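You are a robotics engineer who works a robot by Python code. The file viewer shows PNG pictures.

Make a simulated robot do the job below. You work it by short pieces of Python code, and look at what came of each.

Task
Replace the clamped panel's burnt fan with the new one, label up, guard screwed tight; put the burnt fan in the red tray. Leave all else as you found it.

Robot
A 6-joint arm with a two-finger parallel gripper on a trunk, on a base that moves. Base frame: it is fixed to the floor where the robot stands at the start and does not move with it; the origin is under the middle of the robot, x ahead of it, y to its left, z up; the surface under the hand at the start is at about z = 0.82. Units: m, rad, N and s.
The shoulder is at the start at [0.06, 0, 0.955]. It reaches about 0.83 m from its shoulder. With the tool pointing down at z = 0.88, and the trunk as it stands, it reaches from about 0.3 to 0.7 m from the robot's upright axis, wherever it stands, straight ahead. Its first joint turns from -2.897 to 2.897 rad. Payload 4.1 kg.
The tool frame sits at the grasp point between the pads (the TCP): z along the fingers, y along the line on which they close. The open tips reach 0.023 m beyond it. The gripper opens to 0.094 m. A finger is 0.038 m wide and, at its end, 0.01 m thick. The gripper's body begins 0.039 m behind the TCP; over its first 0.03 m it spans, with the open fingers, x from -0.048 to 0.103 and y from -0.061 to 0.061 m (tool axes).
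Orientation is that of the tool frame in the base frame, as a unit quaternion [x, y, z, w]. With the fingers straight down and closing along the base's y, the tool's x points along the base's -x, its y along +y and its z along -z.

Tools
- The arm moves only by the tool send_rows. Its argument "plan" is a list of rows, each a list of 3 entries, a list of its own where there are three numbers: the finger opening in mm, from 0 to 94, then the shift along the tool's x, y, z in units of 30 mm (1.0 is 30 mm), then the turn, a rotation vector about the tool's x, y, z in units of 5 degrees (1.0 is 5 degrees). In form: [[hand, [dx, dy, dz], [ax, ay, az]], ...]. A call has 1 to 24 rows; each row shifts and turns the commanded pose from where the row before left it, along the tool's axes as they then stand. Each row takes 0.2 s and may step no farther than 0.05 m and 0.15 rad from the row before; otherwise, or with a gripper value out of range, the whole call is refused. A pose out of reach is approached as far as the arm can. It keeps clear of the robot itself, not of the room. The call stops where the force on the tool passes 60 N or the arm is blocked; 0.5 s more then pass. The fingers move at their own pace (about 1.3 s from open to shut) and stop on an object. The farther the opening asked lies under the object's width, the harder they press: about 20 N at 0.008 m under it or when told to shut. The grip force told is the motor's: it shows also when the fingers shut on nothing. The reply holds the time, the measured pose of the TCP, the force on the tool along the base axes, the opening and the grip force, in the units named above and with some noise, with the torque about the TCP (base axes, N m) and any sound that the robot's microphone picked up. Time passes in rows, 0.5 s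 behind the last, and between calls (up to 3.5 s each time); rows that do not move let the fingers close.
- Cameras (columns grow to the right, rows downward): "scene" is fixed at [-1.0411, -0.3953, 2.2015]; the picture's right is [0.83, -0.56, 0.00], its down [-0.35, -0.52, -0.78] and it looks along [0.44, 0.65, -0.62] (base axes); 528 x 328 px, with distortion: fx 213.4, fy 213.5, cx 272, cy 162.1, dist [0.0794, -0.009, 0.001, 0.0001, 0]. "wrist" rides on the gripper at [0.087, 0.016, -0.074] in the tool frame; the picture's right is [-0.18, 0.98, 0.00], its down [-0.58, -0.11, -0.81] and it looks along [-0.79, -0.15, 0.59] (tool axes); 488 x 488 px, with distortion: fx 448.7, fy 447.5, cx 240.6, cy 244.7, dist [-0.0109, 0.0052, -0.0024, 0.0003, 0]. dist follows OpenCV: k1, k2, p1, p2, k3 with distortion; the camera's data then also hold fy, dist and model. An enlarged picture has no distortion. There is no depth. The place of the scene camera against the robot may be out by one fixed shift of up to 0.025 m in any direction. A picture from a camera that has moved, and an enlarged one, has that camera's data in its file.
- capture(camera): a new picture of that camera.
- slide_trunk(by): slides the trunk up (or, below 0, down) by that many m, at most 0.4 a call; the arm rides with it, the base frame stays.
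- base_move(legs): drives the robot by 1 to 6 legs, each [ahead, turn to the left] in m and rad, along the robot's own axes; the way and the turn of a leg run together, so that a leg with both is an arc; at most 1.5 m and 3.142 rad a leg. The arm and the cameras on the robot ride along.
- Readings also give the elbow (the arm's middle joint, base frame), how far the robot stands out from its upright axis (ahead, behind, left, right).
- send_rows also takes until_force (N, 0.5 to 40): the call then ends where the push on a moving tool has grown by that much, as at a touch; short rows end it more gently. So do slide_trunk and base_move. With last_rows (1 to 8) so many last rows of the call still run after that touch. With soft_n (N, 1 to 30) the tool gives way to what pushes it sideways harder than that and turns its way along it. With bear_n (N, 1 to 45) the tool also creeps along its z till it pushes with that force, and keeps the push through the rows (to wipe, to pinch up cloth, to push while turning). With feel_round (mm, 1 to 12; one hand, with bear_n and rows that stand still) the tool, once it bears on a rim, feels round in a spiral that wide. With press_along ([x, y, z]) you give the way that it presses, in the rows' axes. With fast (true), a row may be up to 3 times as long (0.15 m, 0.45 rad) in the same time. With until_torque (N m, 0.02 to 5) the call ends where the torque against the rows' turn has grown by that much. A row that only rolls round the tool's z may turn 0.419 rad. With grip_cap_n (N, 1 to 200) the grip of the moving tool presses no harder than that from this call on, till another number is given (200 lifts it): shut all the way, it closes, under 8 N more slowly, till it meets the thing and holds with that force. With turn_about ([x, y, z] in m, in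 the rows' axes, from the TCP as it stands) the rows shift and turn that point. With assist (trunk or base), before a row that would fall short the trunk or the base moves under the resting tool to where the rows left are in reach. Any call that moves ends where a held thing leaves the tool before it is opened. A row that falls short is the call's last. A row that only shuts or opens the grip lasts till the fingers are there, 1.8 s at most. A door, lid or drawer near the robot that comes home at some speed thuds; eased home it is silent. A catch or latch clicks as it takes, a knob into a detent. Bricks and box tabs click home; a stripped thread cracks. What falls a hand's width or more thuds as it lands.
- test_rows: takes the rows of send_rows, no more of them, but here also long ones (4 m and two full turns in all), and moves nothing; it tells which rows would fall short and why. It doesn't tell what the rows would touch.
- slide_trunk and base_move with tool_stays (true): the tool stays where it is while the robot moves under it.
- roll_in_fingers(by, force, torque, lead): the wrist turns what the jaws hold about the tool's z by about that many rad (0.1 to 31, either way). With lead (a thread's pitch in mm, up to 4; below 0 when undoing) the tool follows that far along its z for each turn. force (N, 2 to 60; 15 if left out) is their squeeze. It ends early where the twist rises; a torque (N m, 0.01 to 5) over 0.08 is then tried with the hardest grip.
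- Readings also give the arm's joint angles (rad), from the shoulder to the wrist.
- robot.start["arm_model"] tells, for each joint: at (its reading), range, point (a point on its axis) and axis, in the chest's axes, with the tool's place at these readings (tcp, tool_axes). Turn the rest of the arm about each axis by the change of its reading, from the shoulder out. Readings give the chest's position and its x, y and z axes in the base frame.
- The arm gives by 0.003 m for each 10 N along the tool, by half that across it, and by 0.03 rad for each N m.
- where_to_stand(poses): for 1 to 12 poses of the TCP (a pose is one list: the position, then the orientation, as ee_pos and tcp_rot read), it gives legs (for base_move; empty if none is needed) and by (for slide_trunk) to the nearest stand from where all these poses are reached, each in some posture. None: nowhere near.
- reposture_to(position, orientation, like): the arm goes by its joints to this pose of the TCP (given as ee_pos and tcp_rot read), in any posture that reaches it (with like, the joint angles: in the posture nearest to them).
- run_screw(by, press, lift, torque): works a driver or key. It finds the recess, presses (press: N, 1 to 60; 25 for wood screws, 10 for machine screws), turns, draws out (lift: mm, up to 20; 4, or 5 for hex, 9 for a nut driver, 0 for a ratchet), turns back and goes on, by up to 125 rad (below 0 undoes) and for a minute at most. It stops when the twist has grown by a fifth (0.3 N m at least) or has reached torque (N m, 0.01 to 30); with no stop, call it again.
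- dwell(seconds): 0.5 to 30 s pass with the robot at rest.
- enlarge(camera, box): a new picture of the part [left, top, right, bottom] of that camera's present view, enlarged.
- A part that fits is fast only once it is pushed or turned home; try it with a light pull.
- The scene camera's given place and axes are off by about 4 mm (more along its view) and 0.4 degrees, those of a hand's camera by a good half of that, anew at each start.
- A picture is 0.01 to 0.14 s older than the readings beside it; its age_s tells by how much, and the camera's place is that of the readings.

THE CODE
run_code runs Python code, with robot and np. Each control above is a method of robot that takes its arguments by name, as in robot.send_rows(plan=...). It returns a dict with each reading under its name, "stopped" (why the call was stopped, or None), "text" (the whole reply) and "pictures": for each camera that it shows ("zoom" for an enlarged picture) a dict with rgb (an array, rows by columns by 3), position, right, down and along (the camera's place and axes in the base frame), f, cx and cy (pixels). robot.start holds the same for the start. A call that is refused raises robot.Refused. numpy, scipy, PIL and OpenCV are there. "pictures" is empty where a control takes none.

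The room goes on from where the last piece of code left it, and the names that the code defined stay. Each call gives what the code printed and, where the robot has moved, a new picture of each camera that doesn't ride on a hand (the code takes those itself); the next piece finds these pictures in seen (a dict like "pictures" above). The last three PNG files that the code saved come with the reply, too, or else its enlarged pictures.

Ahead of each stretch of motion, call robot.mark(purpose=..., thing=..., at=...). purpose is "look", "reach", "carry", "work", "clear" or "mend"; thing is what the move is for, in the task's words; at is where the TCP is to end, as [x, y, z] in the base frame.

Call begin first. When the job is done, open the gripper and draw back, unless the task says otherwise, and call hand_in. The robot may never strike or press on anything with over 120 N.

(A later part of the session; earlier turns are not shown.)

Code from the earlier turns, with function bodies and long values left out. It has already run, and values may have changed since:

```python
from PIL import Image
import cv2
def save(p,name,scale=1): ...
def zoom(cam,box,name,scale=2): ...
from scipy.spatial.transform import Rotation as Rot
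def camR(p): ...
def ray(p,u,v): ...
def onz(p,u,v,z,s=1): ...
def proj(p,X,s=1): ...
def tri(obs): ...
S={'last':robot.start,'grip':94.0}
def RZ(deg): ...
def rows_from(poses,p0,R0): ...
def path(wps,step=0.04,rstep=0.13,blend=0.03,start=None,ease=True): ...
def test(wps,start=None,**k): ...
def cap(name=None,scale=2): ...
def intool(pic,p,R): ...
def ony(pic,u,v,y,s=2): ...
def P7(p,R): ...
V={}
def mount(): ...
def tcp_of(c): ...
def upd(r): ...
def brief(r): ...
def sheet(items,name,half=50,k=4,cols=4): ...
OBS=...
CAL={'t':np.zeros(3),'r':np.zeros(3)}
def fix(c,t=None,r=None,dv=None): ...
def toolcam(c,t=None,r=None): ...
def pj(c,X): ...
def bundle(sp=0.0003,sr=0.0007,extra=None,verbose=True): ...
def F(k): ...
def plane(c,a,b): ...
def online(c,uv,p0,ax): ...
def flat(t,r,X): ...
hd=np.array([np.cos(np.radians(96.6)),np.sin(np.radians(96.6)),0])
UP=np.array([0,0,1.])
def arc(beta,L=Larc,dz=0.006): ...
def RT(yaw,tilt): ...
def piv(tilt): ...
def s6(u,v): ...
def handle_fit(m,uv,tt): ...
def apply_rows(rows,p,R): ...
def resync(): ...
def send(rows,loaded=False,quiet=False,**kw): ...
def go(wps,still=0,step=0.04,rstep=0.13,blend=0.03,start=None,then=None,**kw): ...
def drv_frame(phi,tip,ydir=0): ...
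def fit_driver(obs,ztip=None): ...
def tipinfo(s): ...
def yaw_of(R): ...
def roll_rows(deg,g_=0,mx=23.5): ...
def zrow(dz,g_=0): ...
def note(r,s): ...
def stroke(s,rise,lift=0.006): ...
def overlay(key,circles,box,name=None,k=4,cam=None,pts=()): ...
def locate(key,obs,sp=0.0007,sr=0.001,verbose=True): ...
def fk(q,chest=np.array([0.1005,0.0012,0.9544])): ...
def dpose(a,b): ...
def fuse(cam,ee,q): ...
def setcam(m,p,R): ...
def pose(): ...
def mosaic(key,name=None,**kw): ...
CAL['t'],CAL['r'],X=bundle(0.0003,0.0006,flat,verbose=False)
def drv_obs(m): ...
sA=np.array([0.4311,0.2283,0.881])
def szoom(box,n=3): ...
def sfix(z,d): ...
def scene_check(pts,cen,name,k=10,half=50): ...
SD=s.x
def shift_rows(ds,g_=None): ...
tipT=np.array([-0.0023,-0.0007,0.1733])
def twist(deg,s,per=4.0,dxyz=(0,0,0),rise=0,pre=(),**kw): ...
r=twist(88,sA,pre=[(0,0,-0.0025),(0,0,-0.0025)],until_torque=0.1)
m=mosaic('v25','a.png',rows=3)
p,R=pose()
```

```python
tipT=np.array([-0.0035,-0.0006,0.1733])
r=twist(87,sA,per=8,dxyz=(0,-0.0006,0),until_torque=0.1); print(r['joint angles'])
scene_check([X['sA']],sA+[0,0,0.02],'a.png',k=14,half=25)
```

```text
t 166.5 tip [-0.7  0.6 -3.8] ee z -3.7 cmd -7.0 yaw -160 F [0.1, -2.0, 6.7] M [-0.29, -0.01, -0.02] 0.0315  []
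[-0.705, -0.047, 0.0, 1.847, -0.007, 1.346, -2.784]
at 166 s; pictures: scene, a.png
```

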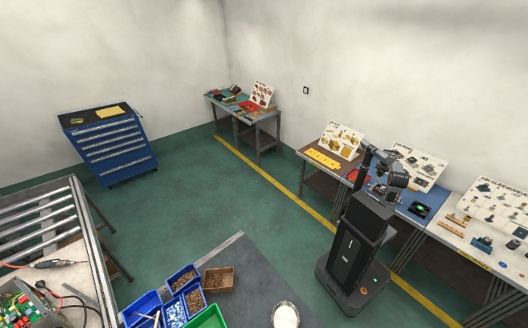

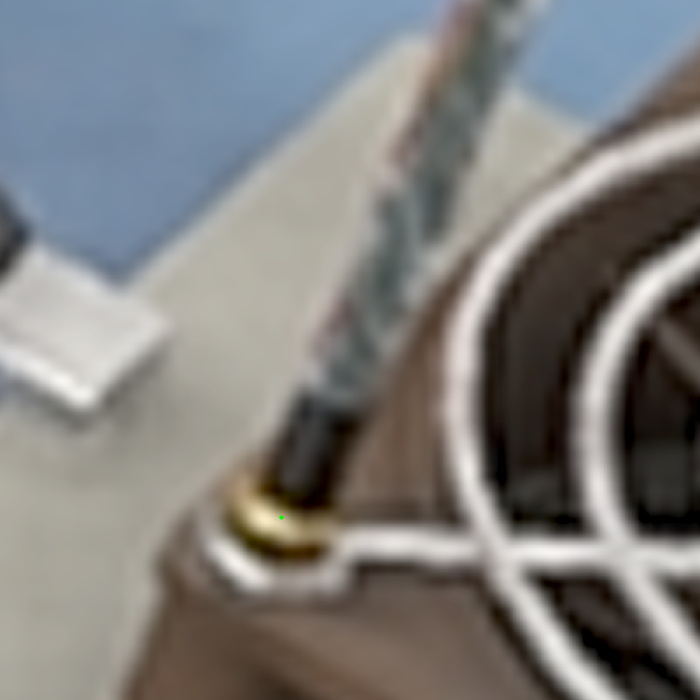

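```python
def tiprel(s):
    p,R=pose(); return p+R.apply(tipT)-s
EPS=np.array([0.0,0.0008])
def restroke(s,eps,sgn=1,lift=0.0075,down=0.0075,deg=276,rise=0,**kw):
    r=twist(-sgn*deg,s,per=21,pre=[(0,0,lift)],fast=True)
    if r['stopped']: return r
    e=eps-tiprel(s)[:2]
    r=twist(sgn*deg,s,per=16,pre=[(e[0],e[1],-0.001),(0,0,-0.0025),(0,0,-(down-0.0035))],rise=rise,fast=True,**kw); return r
r=restroke(sA,EPS,rise=0.0005)
scene_check([X['sA']],sA+[0,0,0.02],'a.png',k=14,half=25)
```

```text
t 169.8 tip [-1.2  2.2  0.5] ee z 1.5 cmd 0.5 yaw -76 F [-0.7, 0.0, -1.2] M [0.0, -0.01, 0.0] 0.0315  []
t 174.5 tip [ 0.3  0.1 -3.4] ee z -2.2 cmd -6.5 yaw -160 F [-1.5, -0.1, 9.0] M [-0.08, 0.24, 0.05] 0.0315  []
at 174 s; pictures: scene, a.png
```

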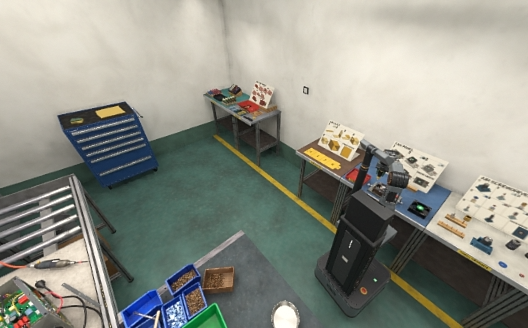

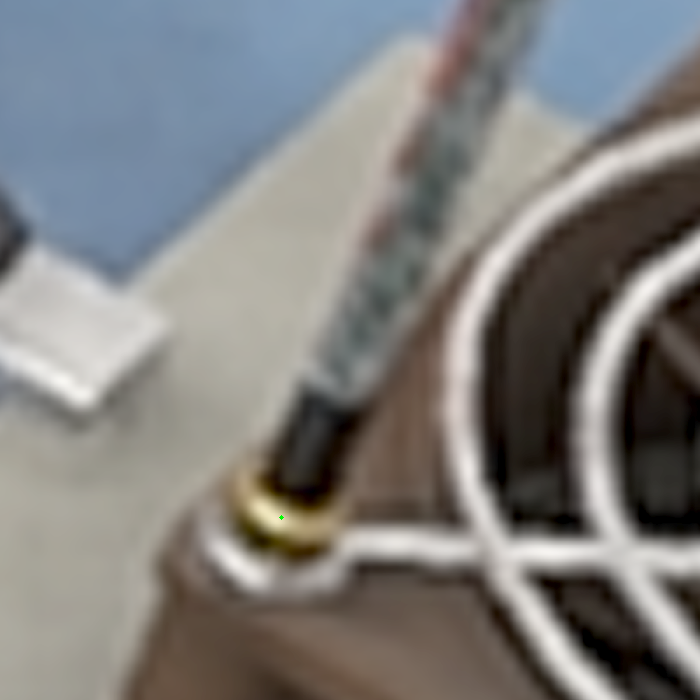

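```python
for i in range(2):
    r=restroke(sA,EPS,lift=0.0085,down=0.008,rise=0.0008)
    scene_check([X['sA']],sA+[0,0,0.02],'ab'[i]+'.png',k=14,half=25)
    if r['stopped']: break
```

```text
t 178.1 tip [1.  0.6 1.9] ee z 2.2 cmd 2.0 yaw -76 F [1.0, -0.3, -1.0] M [-0.01, -0.01, 0.0] 0.0315  []
t 182.7 tip [-0.1  0.1 -2.7] ee z -1.7 cmd -5.2 yaw -160 F [0.0, -0.9, 8.1] M [-0.17, 0.02, -0.05] 0.0315  []
t 186.1 tip [-0.3  1.6  3. ] ee z 2.5 cmd 3.3 yaw -76 F [2.1, 0.2, -0.7] M [-0.01, 0.0, 0.02] 0.0315  []
t 190.8 tip [ 0.3  0.1 -1.8] ee z -1.1 cmd -3.9 yaw -160 F [0.9, -1.5, 7.1] M [-0.18, 0.01, -0.01] 0.0315  []
at 191 s; pictures: scene, a.png, b.png
```

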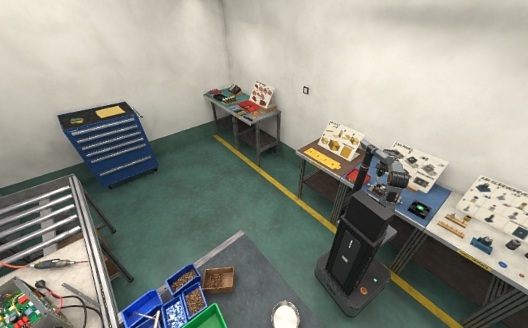

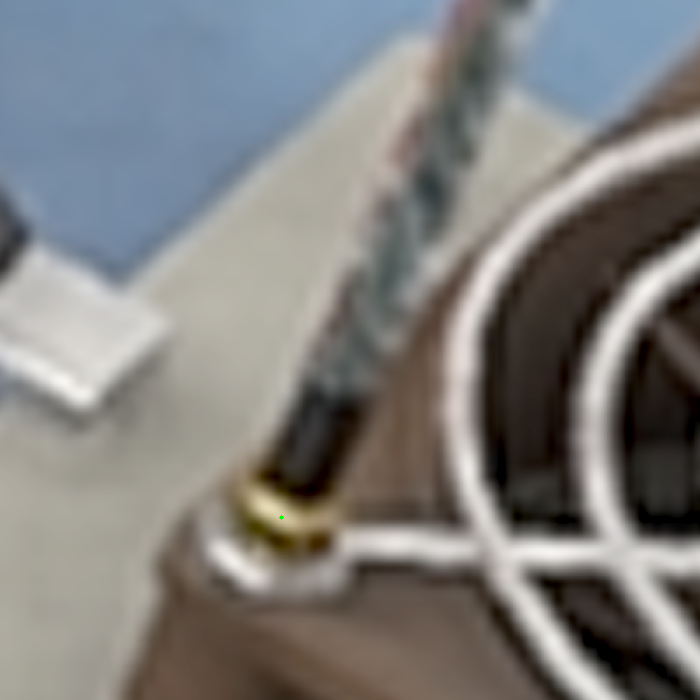

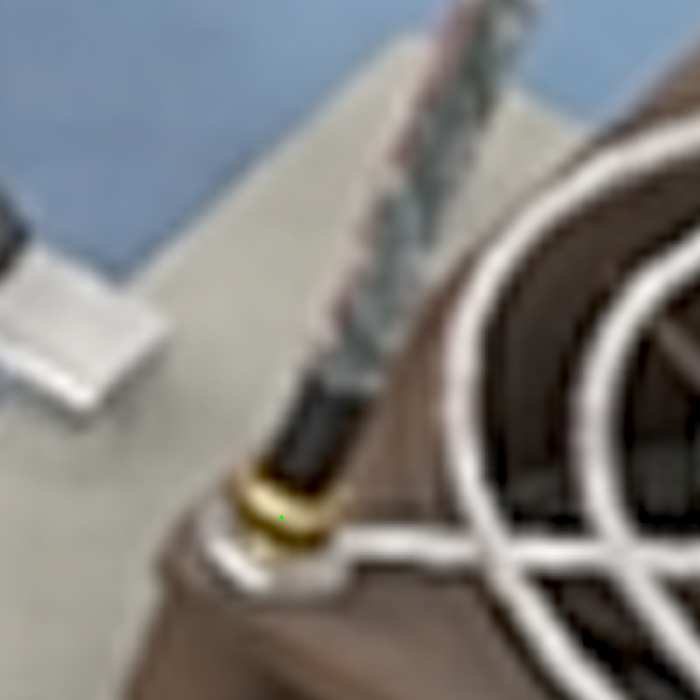

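```python
SZ=[]
def screw_crop():
    z=szoom([352,164,426,210],4); c=sfix(z,SD); u0,v0=pj(c,sA+[0,0,0.008])-[10,14]; k=20
    im=cv2.warpAffine(z['rgb'],np.array([[k,0,-k*u0],[0,k,-k*v0]],float),(20*k,26*k),flags=cv2.INTER_CUBIC); SZ.append(im)
    f=im.astype(float); g_=np.clip((f[...,0]+f[...,1])/2-f[...,2]-45,0,None)*(f[...,1]>110); yy,xx=np.mgrid[:g_.shape[0],:g_.shape[1]]
    print('   gold centroid',(g_*xx).sum()/g_.sum(),(g_*yy).sum()/g_.sum())
def show_crops(n=5):
    im=np.hstack(SZ[-n:]).copy()
    for y in range(0,im.shape[0],48): im[y,::4]=(0,255,0)
    Image.fromarray(im).save('a.png')
screw_crop()
for i in range(3):
    r=restroke(sA,EPS,lift=0.008,down=0.008,rise=0.0006); screw_crop()
    if r['stopped']: break
show_crops()
```

```text
gold centroid 152.56068020255137 360.2800905638329
t 194.2 tip [0.4 0.7 2.8] ee z 2.7 cmd 4.1 yaw -76 F [-0.7, -0.2, -1.5] M [-0.02, 0.01, 0.01] 0.0315  []
t 198.9 tip [-0.1  0.5 -1.2] ee z -1.0 cmd -3.3 yaw -160 F [-0.1, -0.3, 12.2] M [-0.18, 0.0, -0.03] 0.0315  []
   gold centroid 148.06598864711447 366.74366130558184
t 202.3 tip [1.1 0.8 2.8] ee z 1.7 cmd 4.7 yaw -76 F [0.2, -0.3, 0.6] M [0.0, -0.01, 0.01] 0.0315  []
t 206.9 tip [ 0.2  0.4 -0.7] ee z 0.8 cmd -2.7 yaw -160 F [1.7, -1.1, 9.6] M [-0.21, -0.24, 0.0] 0.0315  []
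   gold centroid 149.59488428896452 363.4545122034382
t 210.5 tip [-1.1  1.2  2.4] ee z 2.9 cmd 5.3 yaw -76 F [-0.9, -1.2, -0.6] M [0.0, 0.02, 0.0] 0.0315  []
t 215.1 tip [ 0.5  1.  -0.5] ee z -0.4 cmd -2.1 yaw -160 F [-0.7, -0.9, 11.9] M [-0.05, 0.1, -0.01] 0.0315  []
   gold centroid 148.01510724411835 373.996385516092
at 215 s; pictures: scene, a.png
```

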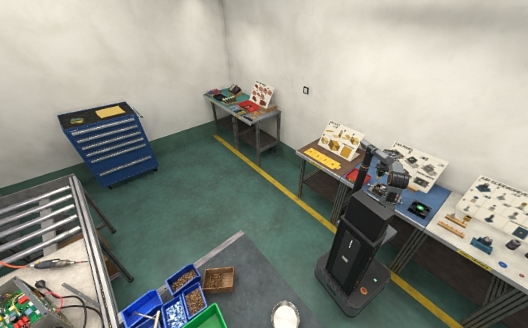

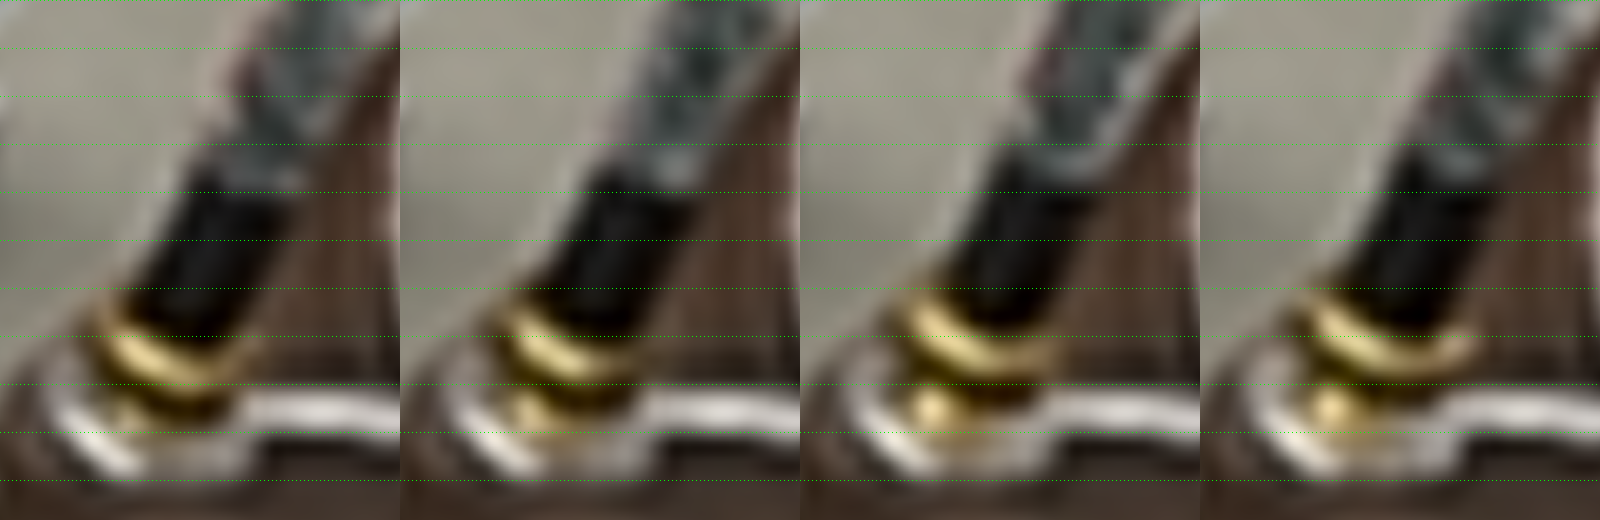

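```python
OBS['v23']=dict(knob=(582,188),h2=(145,905),b2=(215,871),b3=(242,948),r1=(21,201),sB2=(278.3,433.7),c1=(1142,127),c2=(1365,154))
OBS['v24']=dict(knob=(566.5,206.5),h2=(133,920.5),b2=(203,886.5),b3=(230,963.5),sB2=(263.3,451.5),c1=(1126,143),c2=(1350,170))
OBS['v25']=dict(c1=(584,142),c2=(679,149))
OBS['v25']={'c2':(584,142)}
OBS['v3']['c2']=(1311,887); OBS['v17']['c2']=(1637,795); OBS['v16']['c2']=(1677,1102); OBS['v1']['c1']=(1701,311)
OBS['v21']['sB2']=(1183.8,20.3)
t,r_,X2=bundle(0.0004,0.0007,flat)
for n in ('sB','sB2','sA','eNR','eFL','c1','c2','h1','h2'): print(n,X2[n])
sheet([(k,n,*OBS[k][n]) for n in ('sB2','c1','c2') for k in OBS if n in OBS[k]],'a.png',half=40,k=4,cols=6)
```

```text
t mm [ 0.6232 -2.6346  1.38  ] +- [0.2875 0.1172 0.3175] r mrad [ 3.045   3.2911 -0.0082] +- [0.5982 0.7834 0.7701] rms 0.4903656048649269 cost 80.8393969361287
   v1 [ 0.06  0.1  -0.47  0.22 -0.21  0.13]
   v2 [-0.25  0.04 -0.61 -0.36  0.63  0.  ]
   v3 [ 0.41  0.16 -0.03  0.11  0.15  0.71]
   v4 [ 0.21 -0.03 -0.05 -0.14 -0.05  0.16]
   v14 [ 0.46 -0.16 -0.13  0.05 -0.22  0.17]
   v15 [-0.26  0.29  0.11 -0.05  0.32  0.08]
   v16 [ 0.22 -0.28  0.16 -0.19 -0.43 -1.41]
   v18 [ 0.    0.22  0.13  0.14  0.03 -0.07]
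   v17 [-0.33 -0.66 -0.39 -0.47  0.05  0.54]
   v21 [-0.09 -0.33  0.51  0.23  0.07  0.14]
   v19 [ 0.12  0.37 -0.14  0.31 -0.07  0.03]
   v20 [-0.13  0.27  0.18  0.16  0.15 -0.1 ]
   v5 [ 0.03  0.18  0.15 -0.02 -0.02  0.02]
   v9 [ 0.18 -0.07  0.04 -0.   -0.    0.02]
   v23 [ 0.05 -0.41  0.32 -0.65 -0.18 -0.04]
   v24 [ 0.13  0.16  0.2   0.21 -0.25 -0.61]
   v25 [-0.83  0.14 -0.    0.09  0.53  0.22]
sB [0.5491 0.1384 0.8809]
sB2 [0.5488 0.1384 0.8835]
sA [0.4313 0.2285 0.8811]
eNR [0.4449 0.1244 0.8771]
eFL [0.5352 0.2421 0.8771]
c1 [0.4855 0.2664 0.8432]
c2 [0.4817 0.3038 0.8414]
h1 [0.74   0.0499 0.8478]
h2 [0.7339 0.0897 0.8485]
at 215 s; pictures: a.png
```

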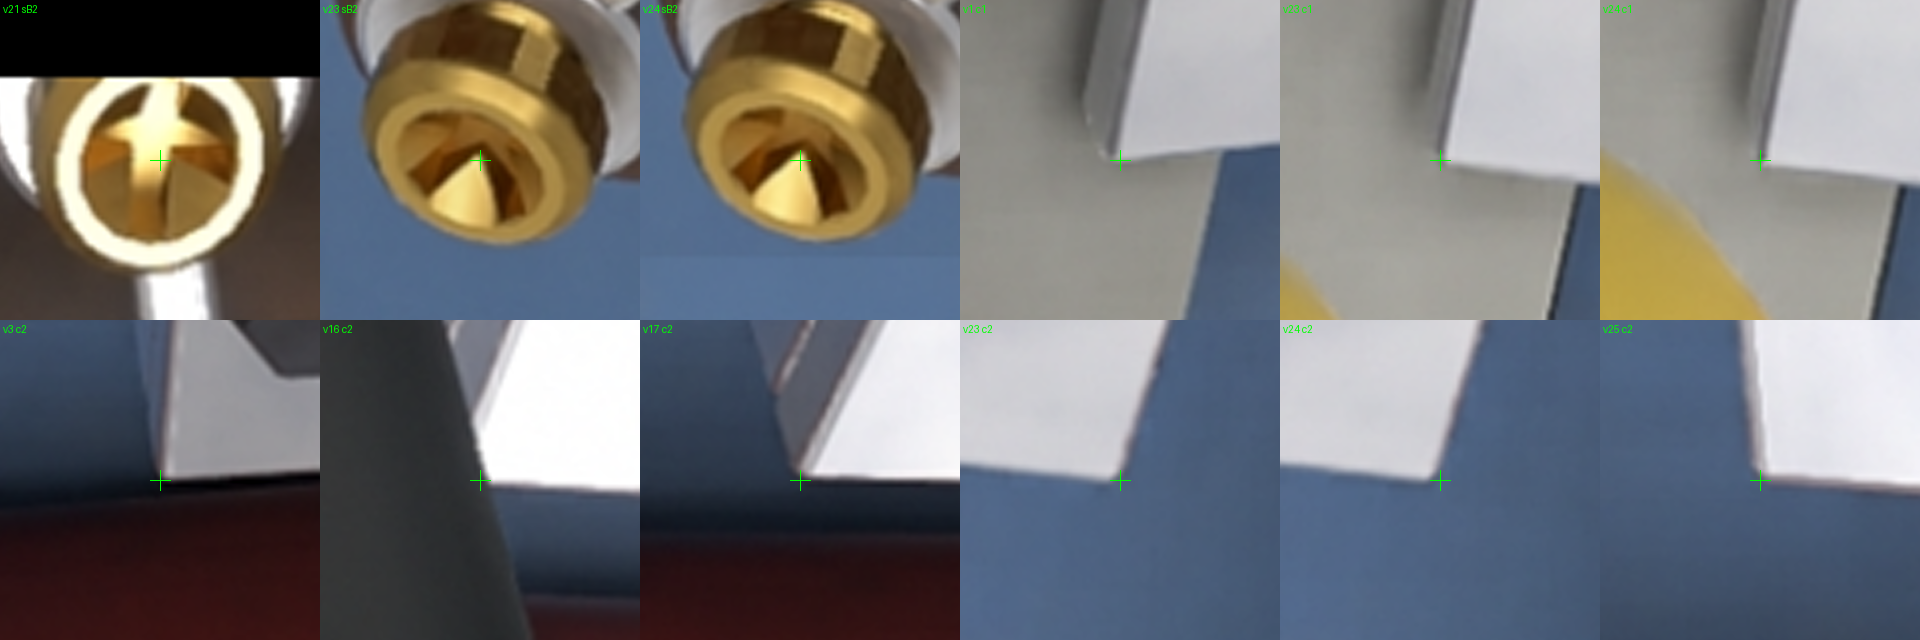

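```python
OBS['v16'].pop('c2'); OBS['v23']['sB2']=(277.3,434.3)
CAL['t'],CAL['r'],X=bundle(0.0004,0.0007,flat,verbose=False); print(X['sB2'],X['sB'])
sB=np.array([0.549,0.1383,0.881])
def tip_move(s_to,z_above,yaw_from,yaw_to,clear=0.899,per=16):
    """lift the tip, carry it to above s_to while rolling; planned on the commanded pose with the present error taken off"""
    cp,cR=S['cmd']; p,R=pose(); t0=cp+cR.apply(tipT); 
    n=max(6,int(np.ceil(abs(yaw_to-yaw_from)/per))); t1=s_to+[0,0,z_above]; seq=[(np.r_[t0[:2],clear-0.008]-cR.apply(tipT),cR,0)]
    for i in range(n):
        f=(i+1)/n; g_=0.5-0.5*np.cos(np.pi*f); Rr=cR*Rot.from_euler('z',-(yaw_to-yaw_from)*f,degrees=True)
        zt=clear if f<0.8 else clear+(t1[2]+0.003-clear)*(f-0.8)/0.2
        seq.append((np.r_[t0[:2]+(t1[:2]-t0[:2])*g_,zt]-Rr.apply(tipT),Rr,0))
    seq.append((t1-Rr.apply(tipT),Rr,0))
    return send(rows_from(seq,cp,cR),loaded=True,quiet=True,fast=True)
cp,cR=S['cmd']; off=cp+cR.apply(tipT)-sA; print(off)
S['cmd']=(cp-np.r_[off[:2]-[0.0005,0.0012],0.0025],cR)
robot.mark(purpose='work',thing='far guard screw',at=[float(x) for x in sB+[0,0,0.173]])
r=tip_move(sB,0.005,200,-58); note(r,sB)
e=np.array([0.0003,0.0])-tiprel(sB)[:2]; dz=-0.0045-tiprel(sB)[2]
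r=twist(237,sB,per=16,pre=[(e[0],e[1],-0.001),(0,0,-0.003),(0,0,dz+0.004)],rise=0.0005,fast=True)
```

```text
[0.549  0.1384 0.8835] [0.549  0.1382 0.8811]
[-0.0016 -0.0001 -0.0021]
t 219.4 tip [-0.9 -0.9  4.3] ee z 4.9 cmd 5.0 yaw -58 F [0.1, 0.2, -0.3] M [-0.02, -0.06, 0.01] 0.0315  []
t 223.4 tip [ 0.5  0.4 -1.4] ee z -1.3 cmd -3.3 yaw 179 F [-0.8, 0.1, 9.6] M [-0.03, 0.16, -0.01] 0.0315  []
at 223 s; pictures: scene
```

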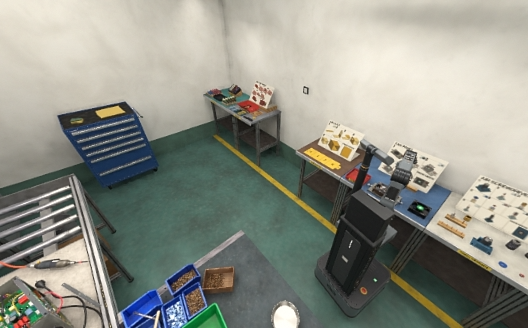

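```python
for i in range(2):
    r=restroke(sB,np.array([0.0003,0.0002]),lift=0.0085,down=0.008,rise=0.0003)
    if r['stopped']: break
```

```text
t 226.8 tip [ 0.9 -0.3  3.8] ee z 4.1 cmd 5.2 yaw -97 F [0.2, -0.5, -1.2] M [0.01, 0.02, 0.02] 0.0315  []
t 231.4 tip [ 0.6 -0.3 -1.2] ee z -0.3 cmd -2.5 yaw 179 F [-0.5, -2.1, 6.7] M [-0.19, 0.07, 0.01] 0.0315  []
t 234.9 tip [1.4 0.1 4.5] ee z 4.4 cmd 6.0 yaw -97 F [-0.4, 0.2, -0.7] M [0.02, 0.02, -0.02] 0.0315  []
t 239.6 tip [ 0.1  0.2 -1. ] ee z -1.5 cmd -1.7 yaw 179 F [0.6, -1.6, 5.8] M [-0.21, -0.07, -0.01] 0.0315  []
at 240 s; pictures: scene
```

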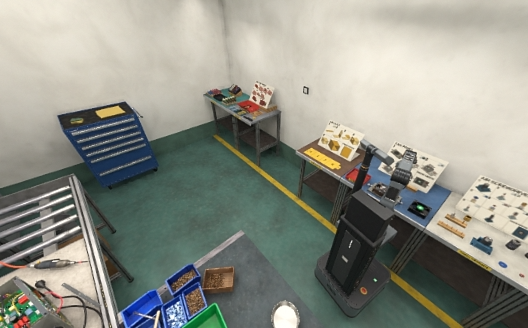

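```python
cp,cR=S['cmd']; t0=cp+cR.apply(tipT); S['cmd']=(cp+np.r_[(sB[:2]+[0,0.001]-t0[:2]),-0.0015],cR); cp,cR=S['cmd']
T0=np.array([0.656,0.326,0.820]); Rr=RZ(96.6); over=T0-Rr.apply(tipT)
def arc2(beta,L=0.171):
    b=np.radians(beta); return T0-hd*L*np.cos(b)+UP*L*np.sin(b)
robot.mark(purpose='carry',thing='screwdriver',at=[float(x) for x in arc2(8.3)])
r=go([(cp+[0,0,0.024],cR),(np.r_[cp[:2]+(over[:2]-cp[:2])*0.45,cp[2]+0.024],RZ(135)),(over+[0,0,0.02],Rr),(over+[0,0,0.004],Rr)],step=0.025,blend=0.008)
b0=np.degrees(np.arctan2(0.1733,0.0035)); dz=pose()[0][2]-S['cmd'][0][2]
seq=[(over+[0,0,-dz],Rr,0),(arc2(b0,0.1695)+[0,0,-dz],Rr,0)]+[(arc2(b,0.1695+0.002*(b0-b)/b0)+[0,0,-dz],Rr,0) for b in (86,81,74,67,60,53,46,39,32,25,19,15,13)]
r=send(rows_from(seq,*S['cmd']),loaded=True)
m=mosaic('v26','a.png',show=0.6)
z=zoom('scene',[360,152,434,198],'b.png')
```

```text
t 243.0 pos [0.6565 0.3218 0.9979] z [ 0.0002  0.0011 -1.    ] yaw 96.61 F [-0.8, -0.5, -1.4] M [0.02, -0.05, -0.01] w 0.0315 gf 19.3 stop None
t 246.2 pos [0.6742 0.1601 0.8582] z [-0.0004  0.011  -0.9999] yaw 96.53 F [0.3, 0.4, 0.7] M [0.26, 0.06, -0.07] w 0.0316 gf 20.0 stop None
at 246 s; pictures: scene, a.png, b.png
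```

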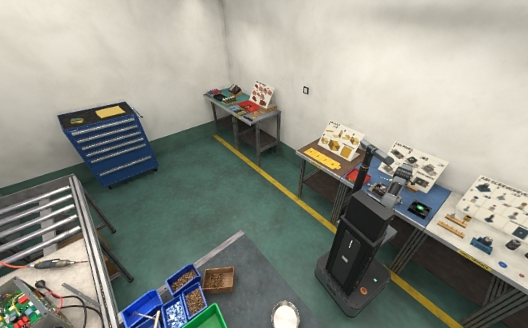

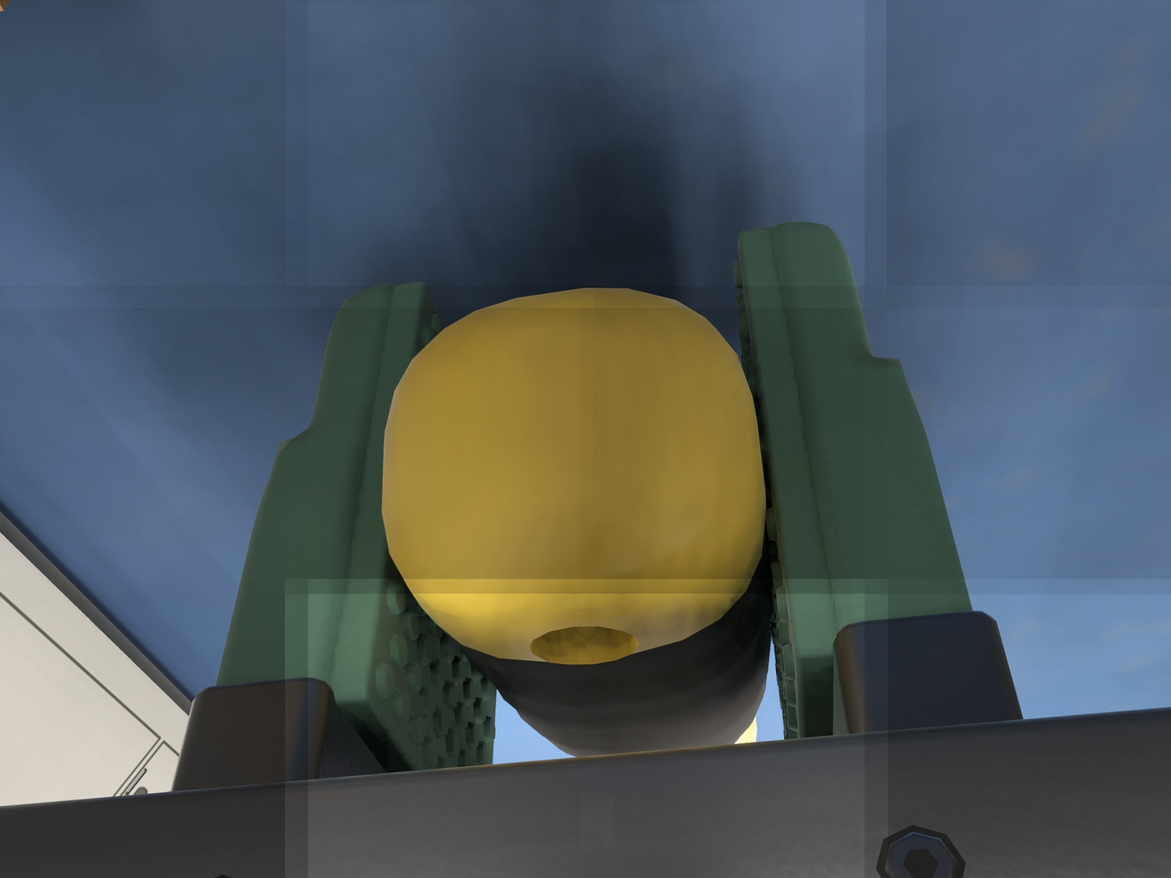

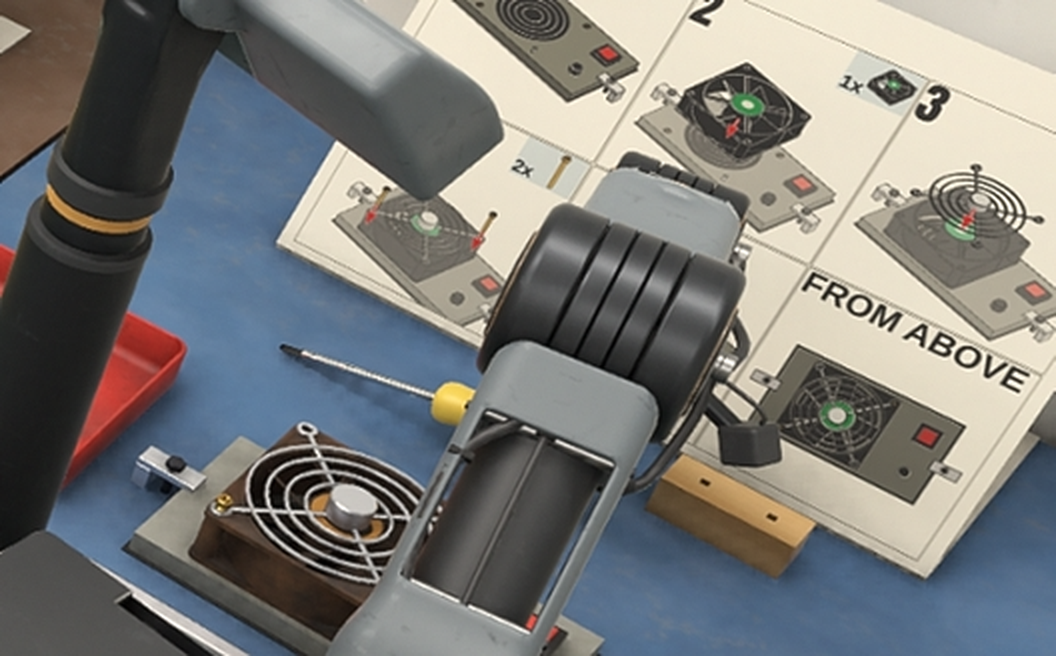

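```python
p,R=pose()
r=send(shift_rows([[0,-0.001,-0.008],[0,-0.0005,-0.004],[0,0,0.8438-p[2]+0.012]])+[[36,[0,0,0],[0,0,0]],[46,[0,0,0],[0,0,0]]])
yD=np.degrees(np.arctan2(*(sB-sA)[1::-1])); print(yD)
RB=RZ(yD); gB=np.r_[sB[:2],0.9012]-RB.apply([0.006,0,0])
robot.mark(purpose='reach',thing='far guard screw',at=[float(x) for x in gB])
cp,cR=S['cmd']
r=go([(cp+[0,0,0.045],cR,46),(np.r_[(cp[:2]+gB[:2])/2+[0.02,0],0.955],RZ(45),36),(gB+[0,0,0.04],RZ(yD+8),22),(gB+[0,0,0.022],RB,22)],step=0.03,rstep=0.145,blend=0.012)
m=mosaic('v27','a.png'); print(pj(F('v27'),[sB,sB+[0,0,0.0035]]))
z=zoom('scene',[360,152,434,198],'b.png')
```

```text
t 247.7 pos [0.6743 0.1585 0.8434] z [ 0.0002  0.0026 -1.    ] yaw 96.64 F [-0.8, 0.8, 0.6] M [-0.02, -0.01, 0.02] w 0.0457 gf 0.0 stop None
   > mean force: [0.18, 0.04, -0.26]
-37.35662192852041
t 252.1 pos [0.5531 0.1352 0.9229] z [-0.0001  0.0008 -1.    ] yaw -37.33 F [-0.2, 0.7, 0.1] M [-0.03, 0.0, 0.03] w 0.0211 gf 0.1 stop None
[[994.4156 412.1927]
 [994.7182 441.3346]]
at 252 s; pictures: scene, a.png, b.png
```

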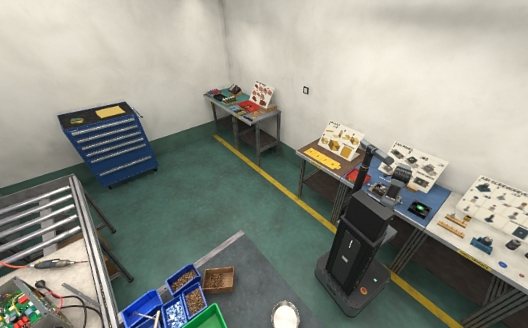

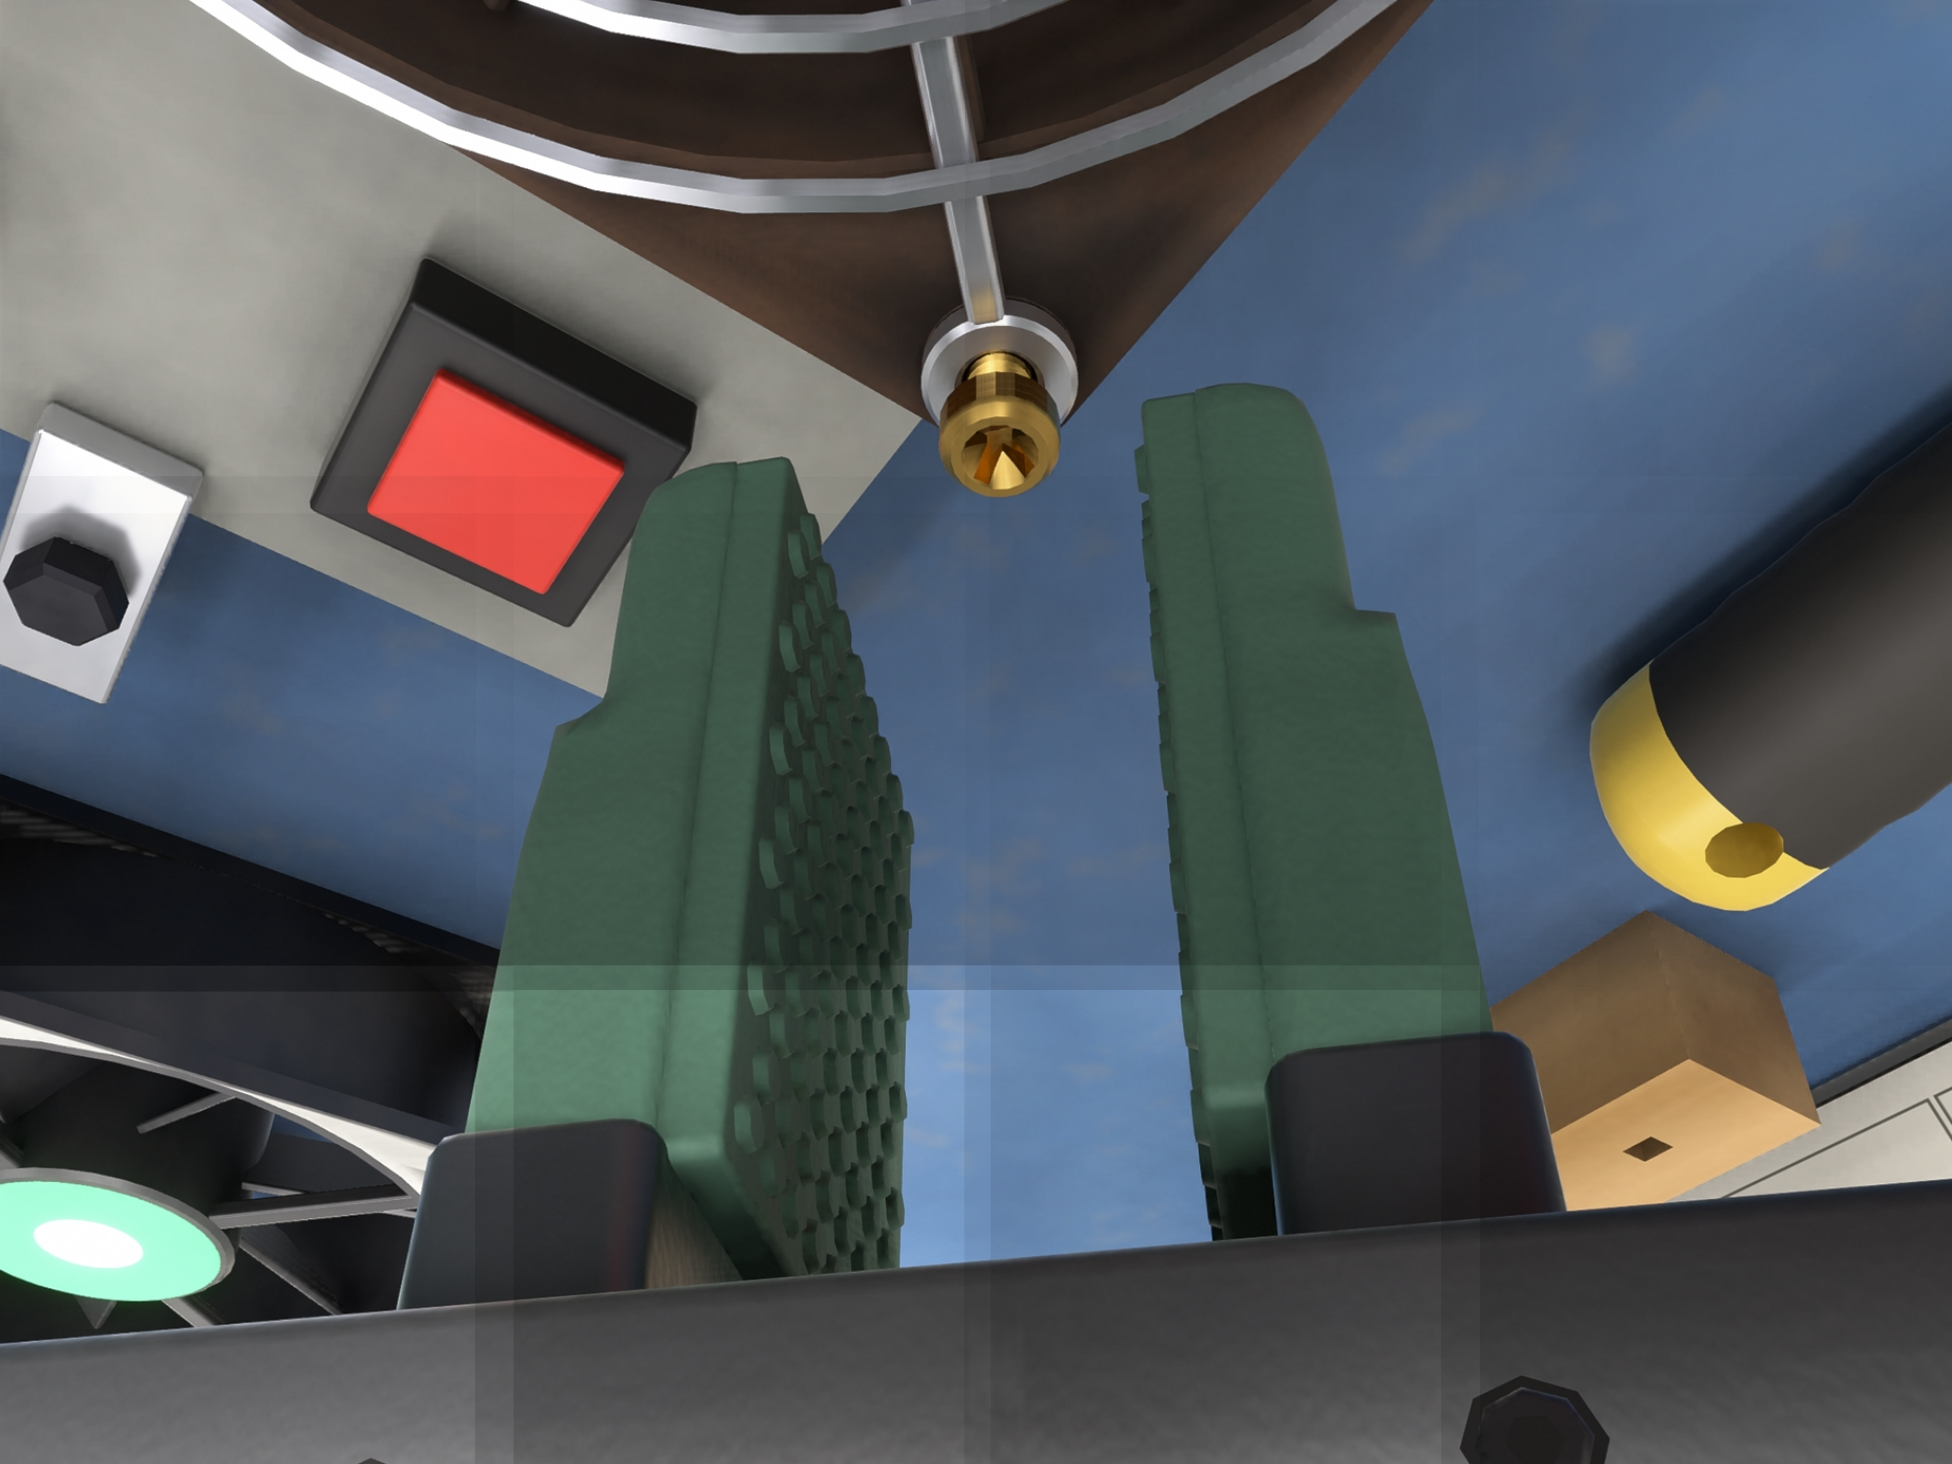

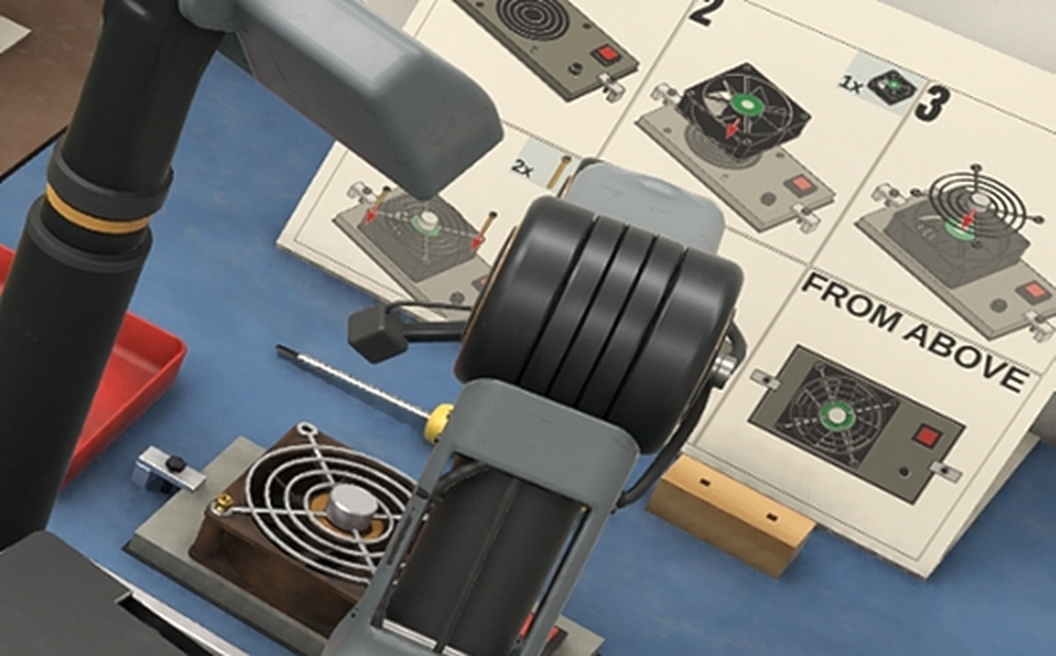

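```python
OBS['v27']=dict(r1=(624,466),r2=(544,595),b2=(1689,1060),b3=(1820,1124),h2=(1648,1148))
c=locate('v27',list(OBS['v27'].items()),sp=0.0005,sr=0.0008)
hp=onz(c,1000,457,0.885); ep=onz(c,1000,380,0.877); print(hp,ep)
p,R=pose(); print(R.inv().apply(hp-p-V['v27']['dv'][:3]))
r=send([[20,[0,0.0004/0.03,0.008/0.03],[0,0,0]],[18,[0,0,0.009/0.03],[0,0,0]],[16,[0,0,(p[2]-0.9013-0.017)/0.03],[0,0,0]],[0,[0,0,0],[0,0,0]]],loaded=True)
m=mosaic('v28','a.png',rows=2)
robot.mark(purpose='carry',thing='far guard screw',at=[0.745,0.05,0.895])
r=send(zrow(0.003)+zrow(0.004)+zrow(0.005),loaded=True,until_force=6)
m=mosaic('v29','b.png',rows=2)
```

```text
v27 pose correction [-0.48 -0.24  0.1  -0.2   1.07  0.86] res [ 2.   2.5 -2.9 -1.2  0.7 -2.4  0.8 -0.7 -0.7  1.3]
[0.5495 0.1375 0.885 ] [0.5489 0.1383 0.877 ]
[0.004  0.0001 0.038 ]
t 253.6 pos [0.553  0.1345 0.9004] z [-0.0011  0.0009 -1.    ] yaw -37.28 F [0.5, 0.3, 0.2] M [0.01, 0.01, -0.02] w 0.0082 gf 20.1 stop None
t 254.6 pos [0.5532 0.135  0.9129] z [-0.0012  0.0012 -1.    ] yaw -37.26 F [0.0, -1.1, -0.4] M [-0.03, 0.03, 0.02] w 0.0082 gf 19.9 stop None
at 255 s; pictures: scene, a.png, b.png
```

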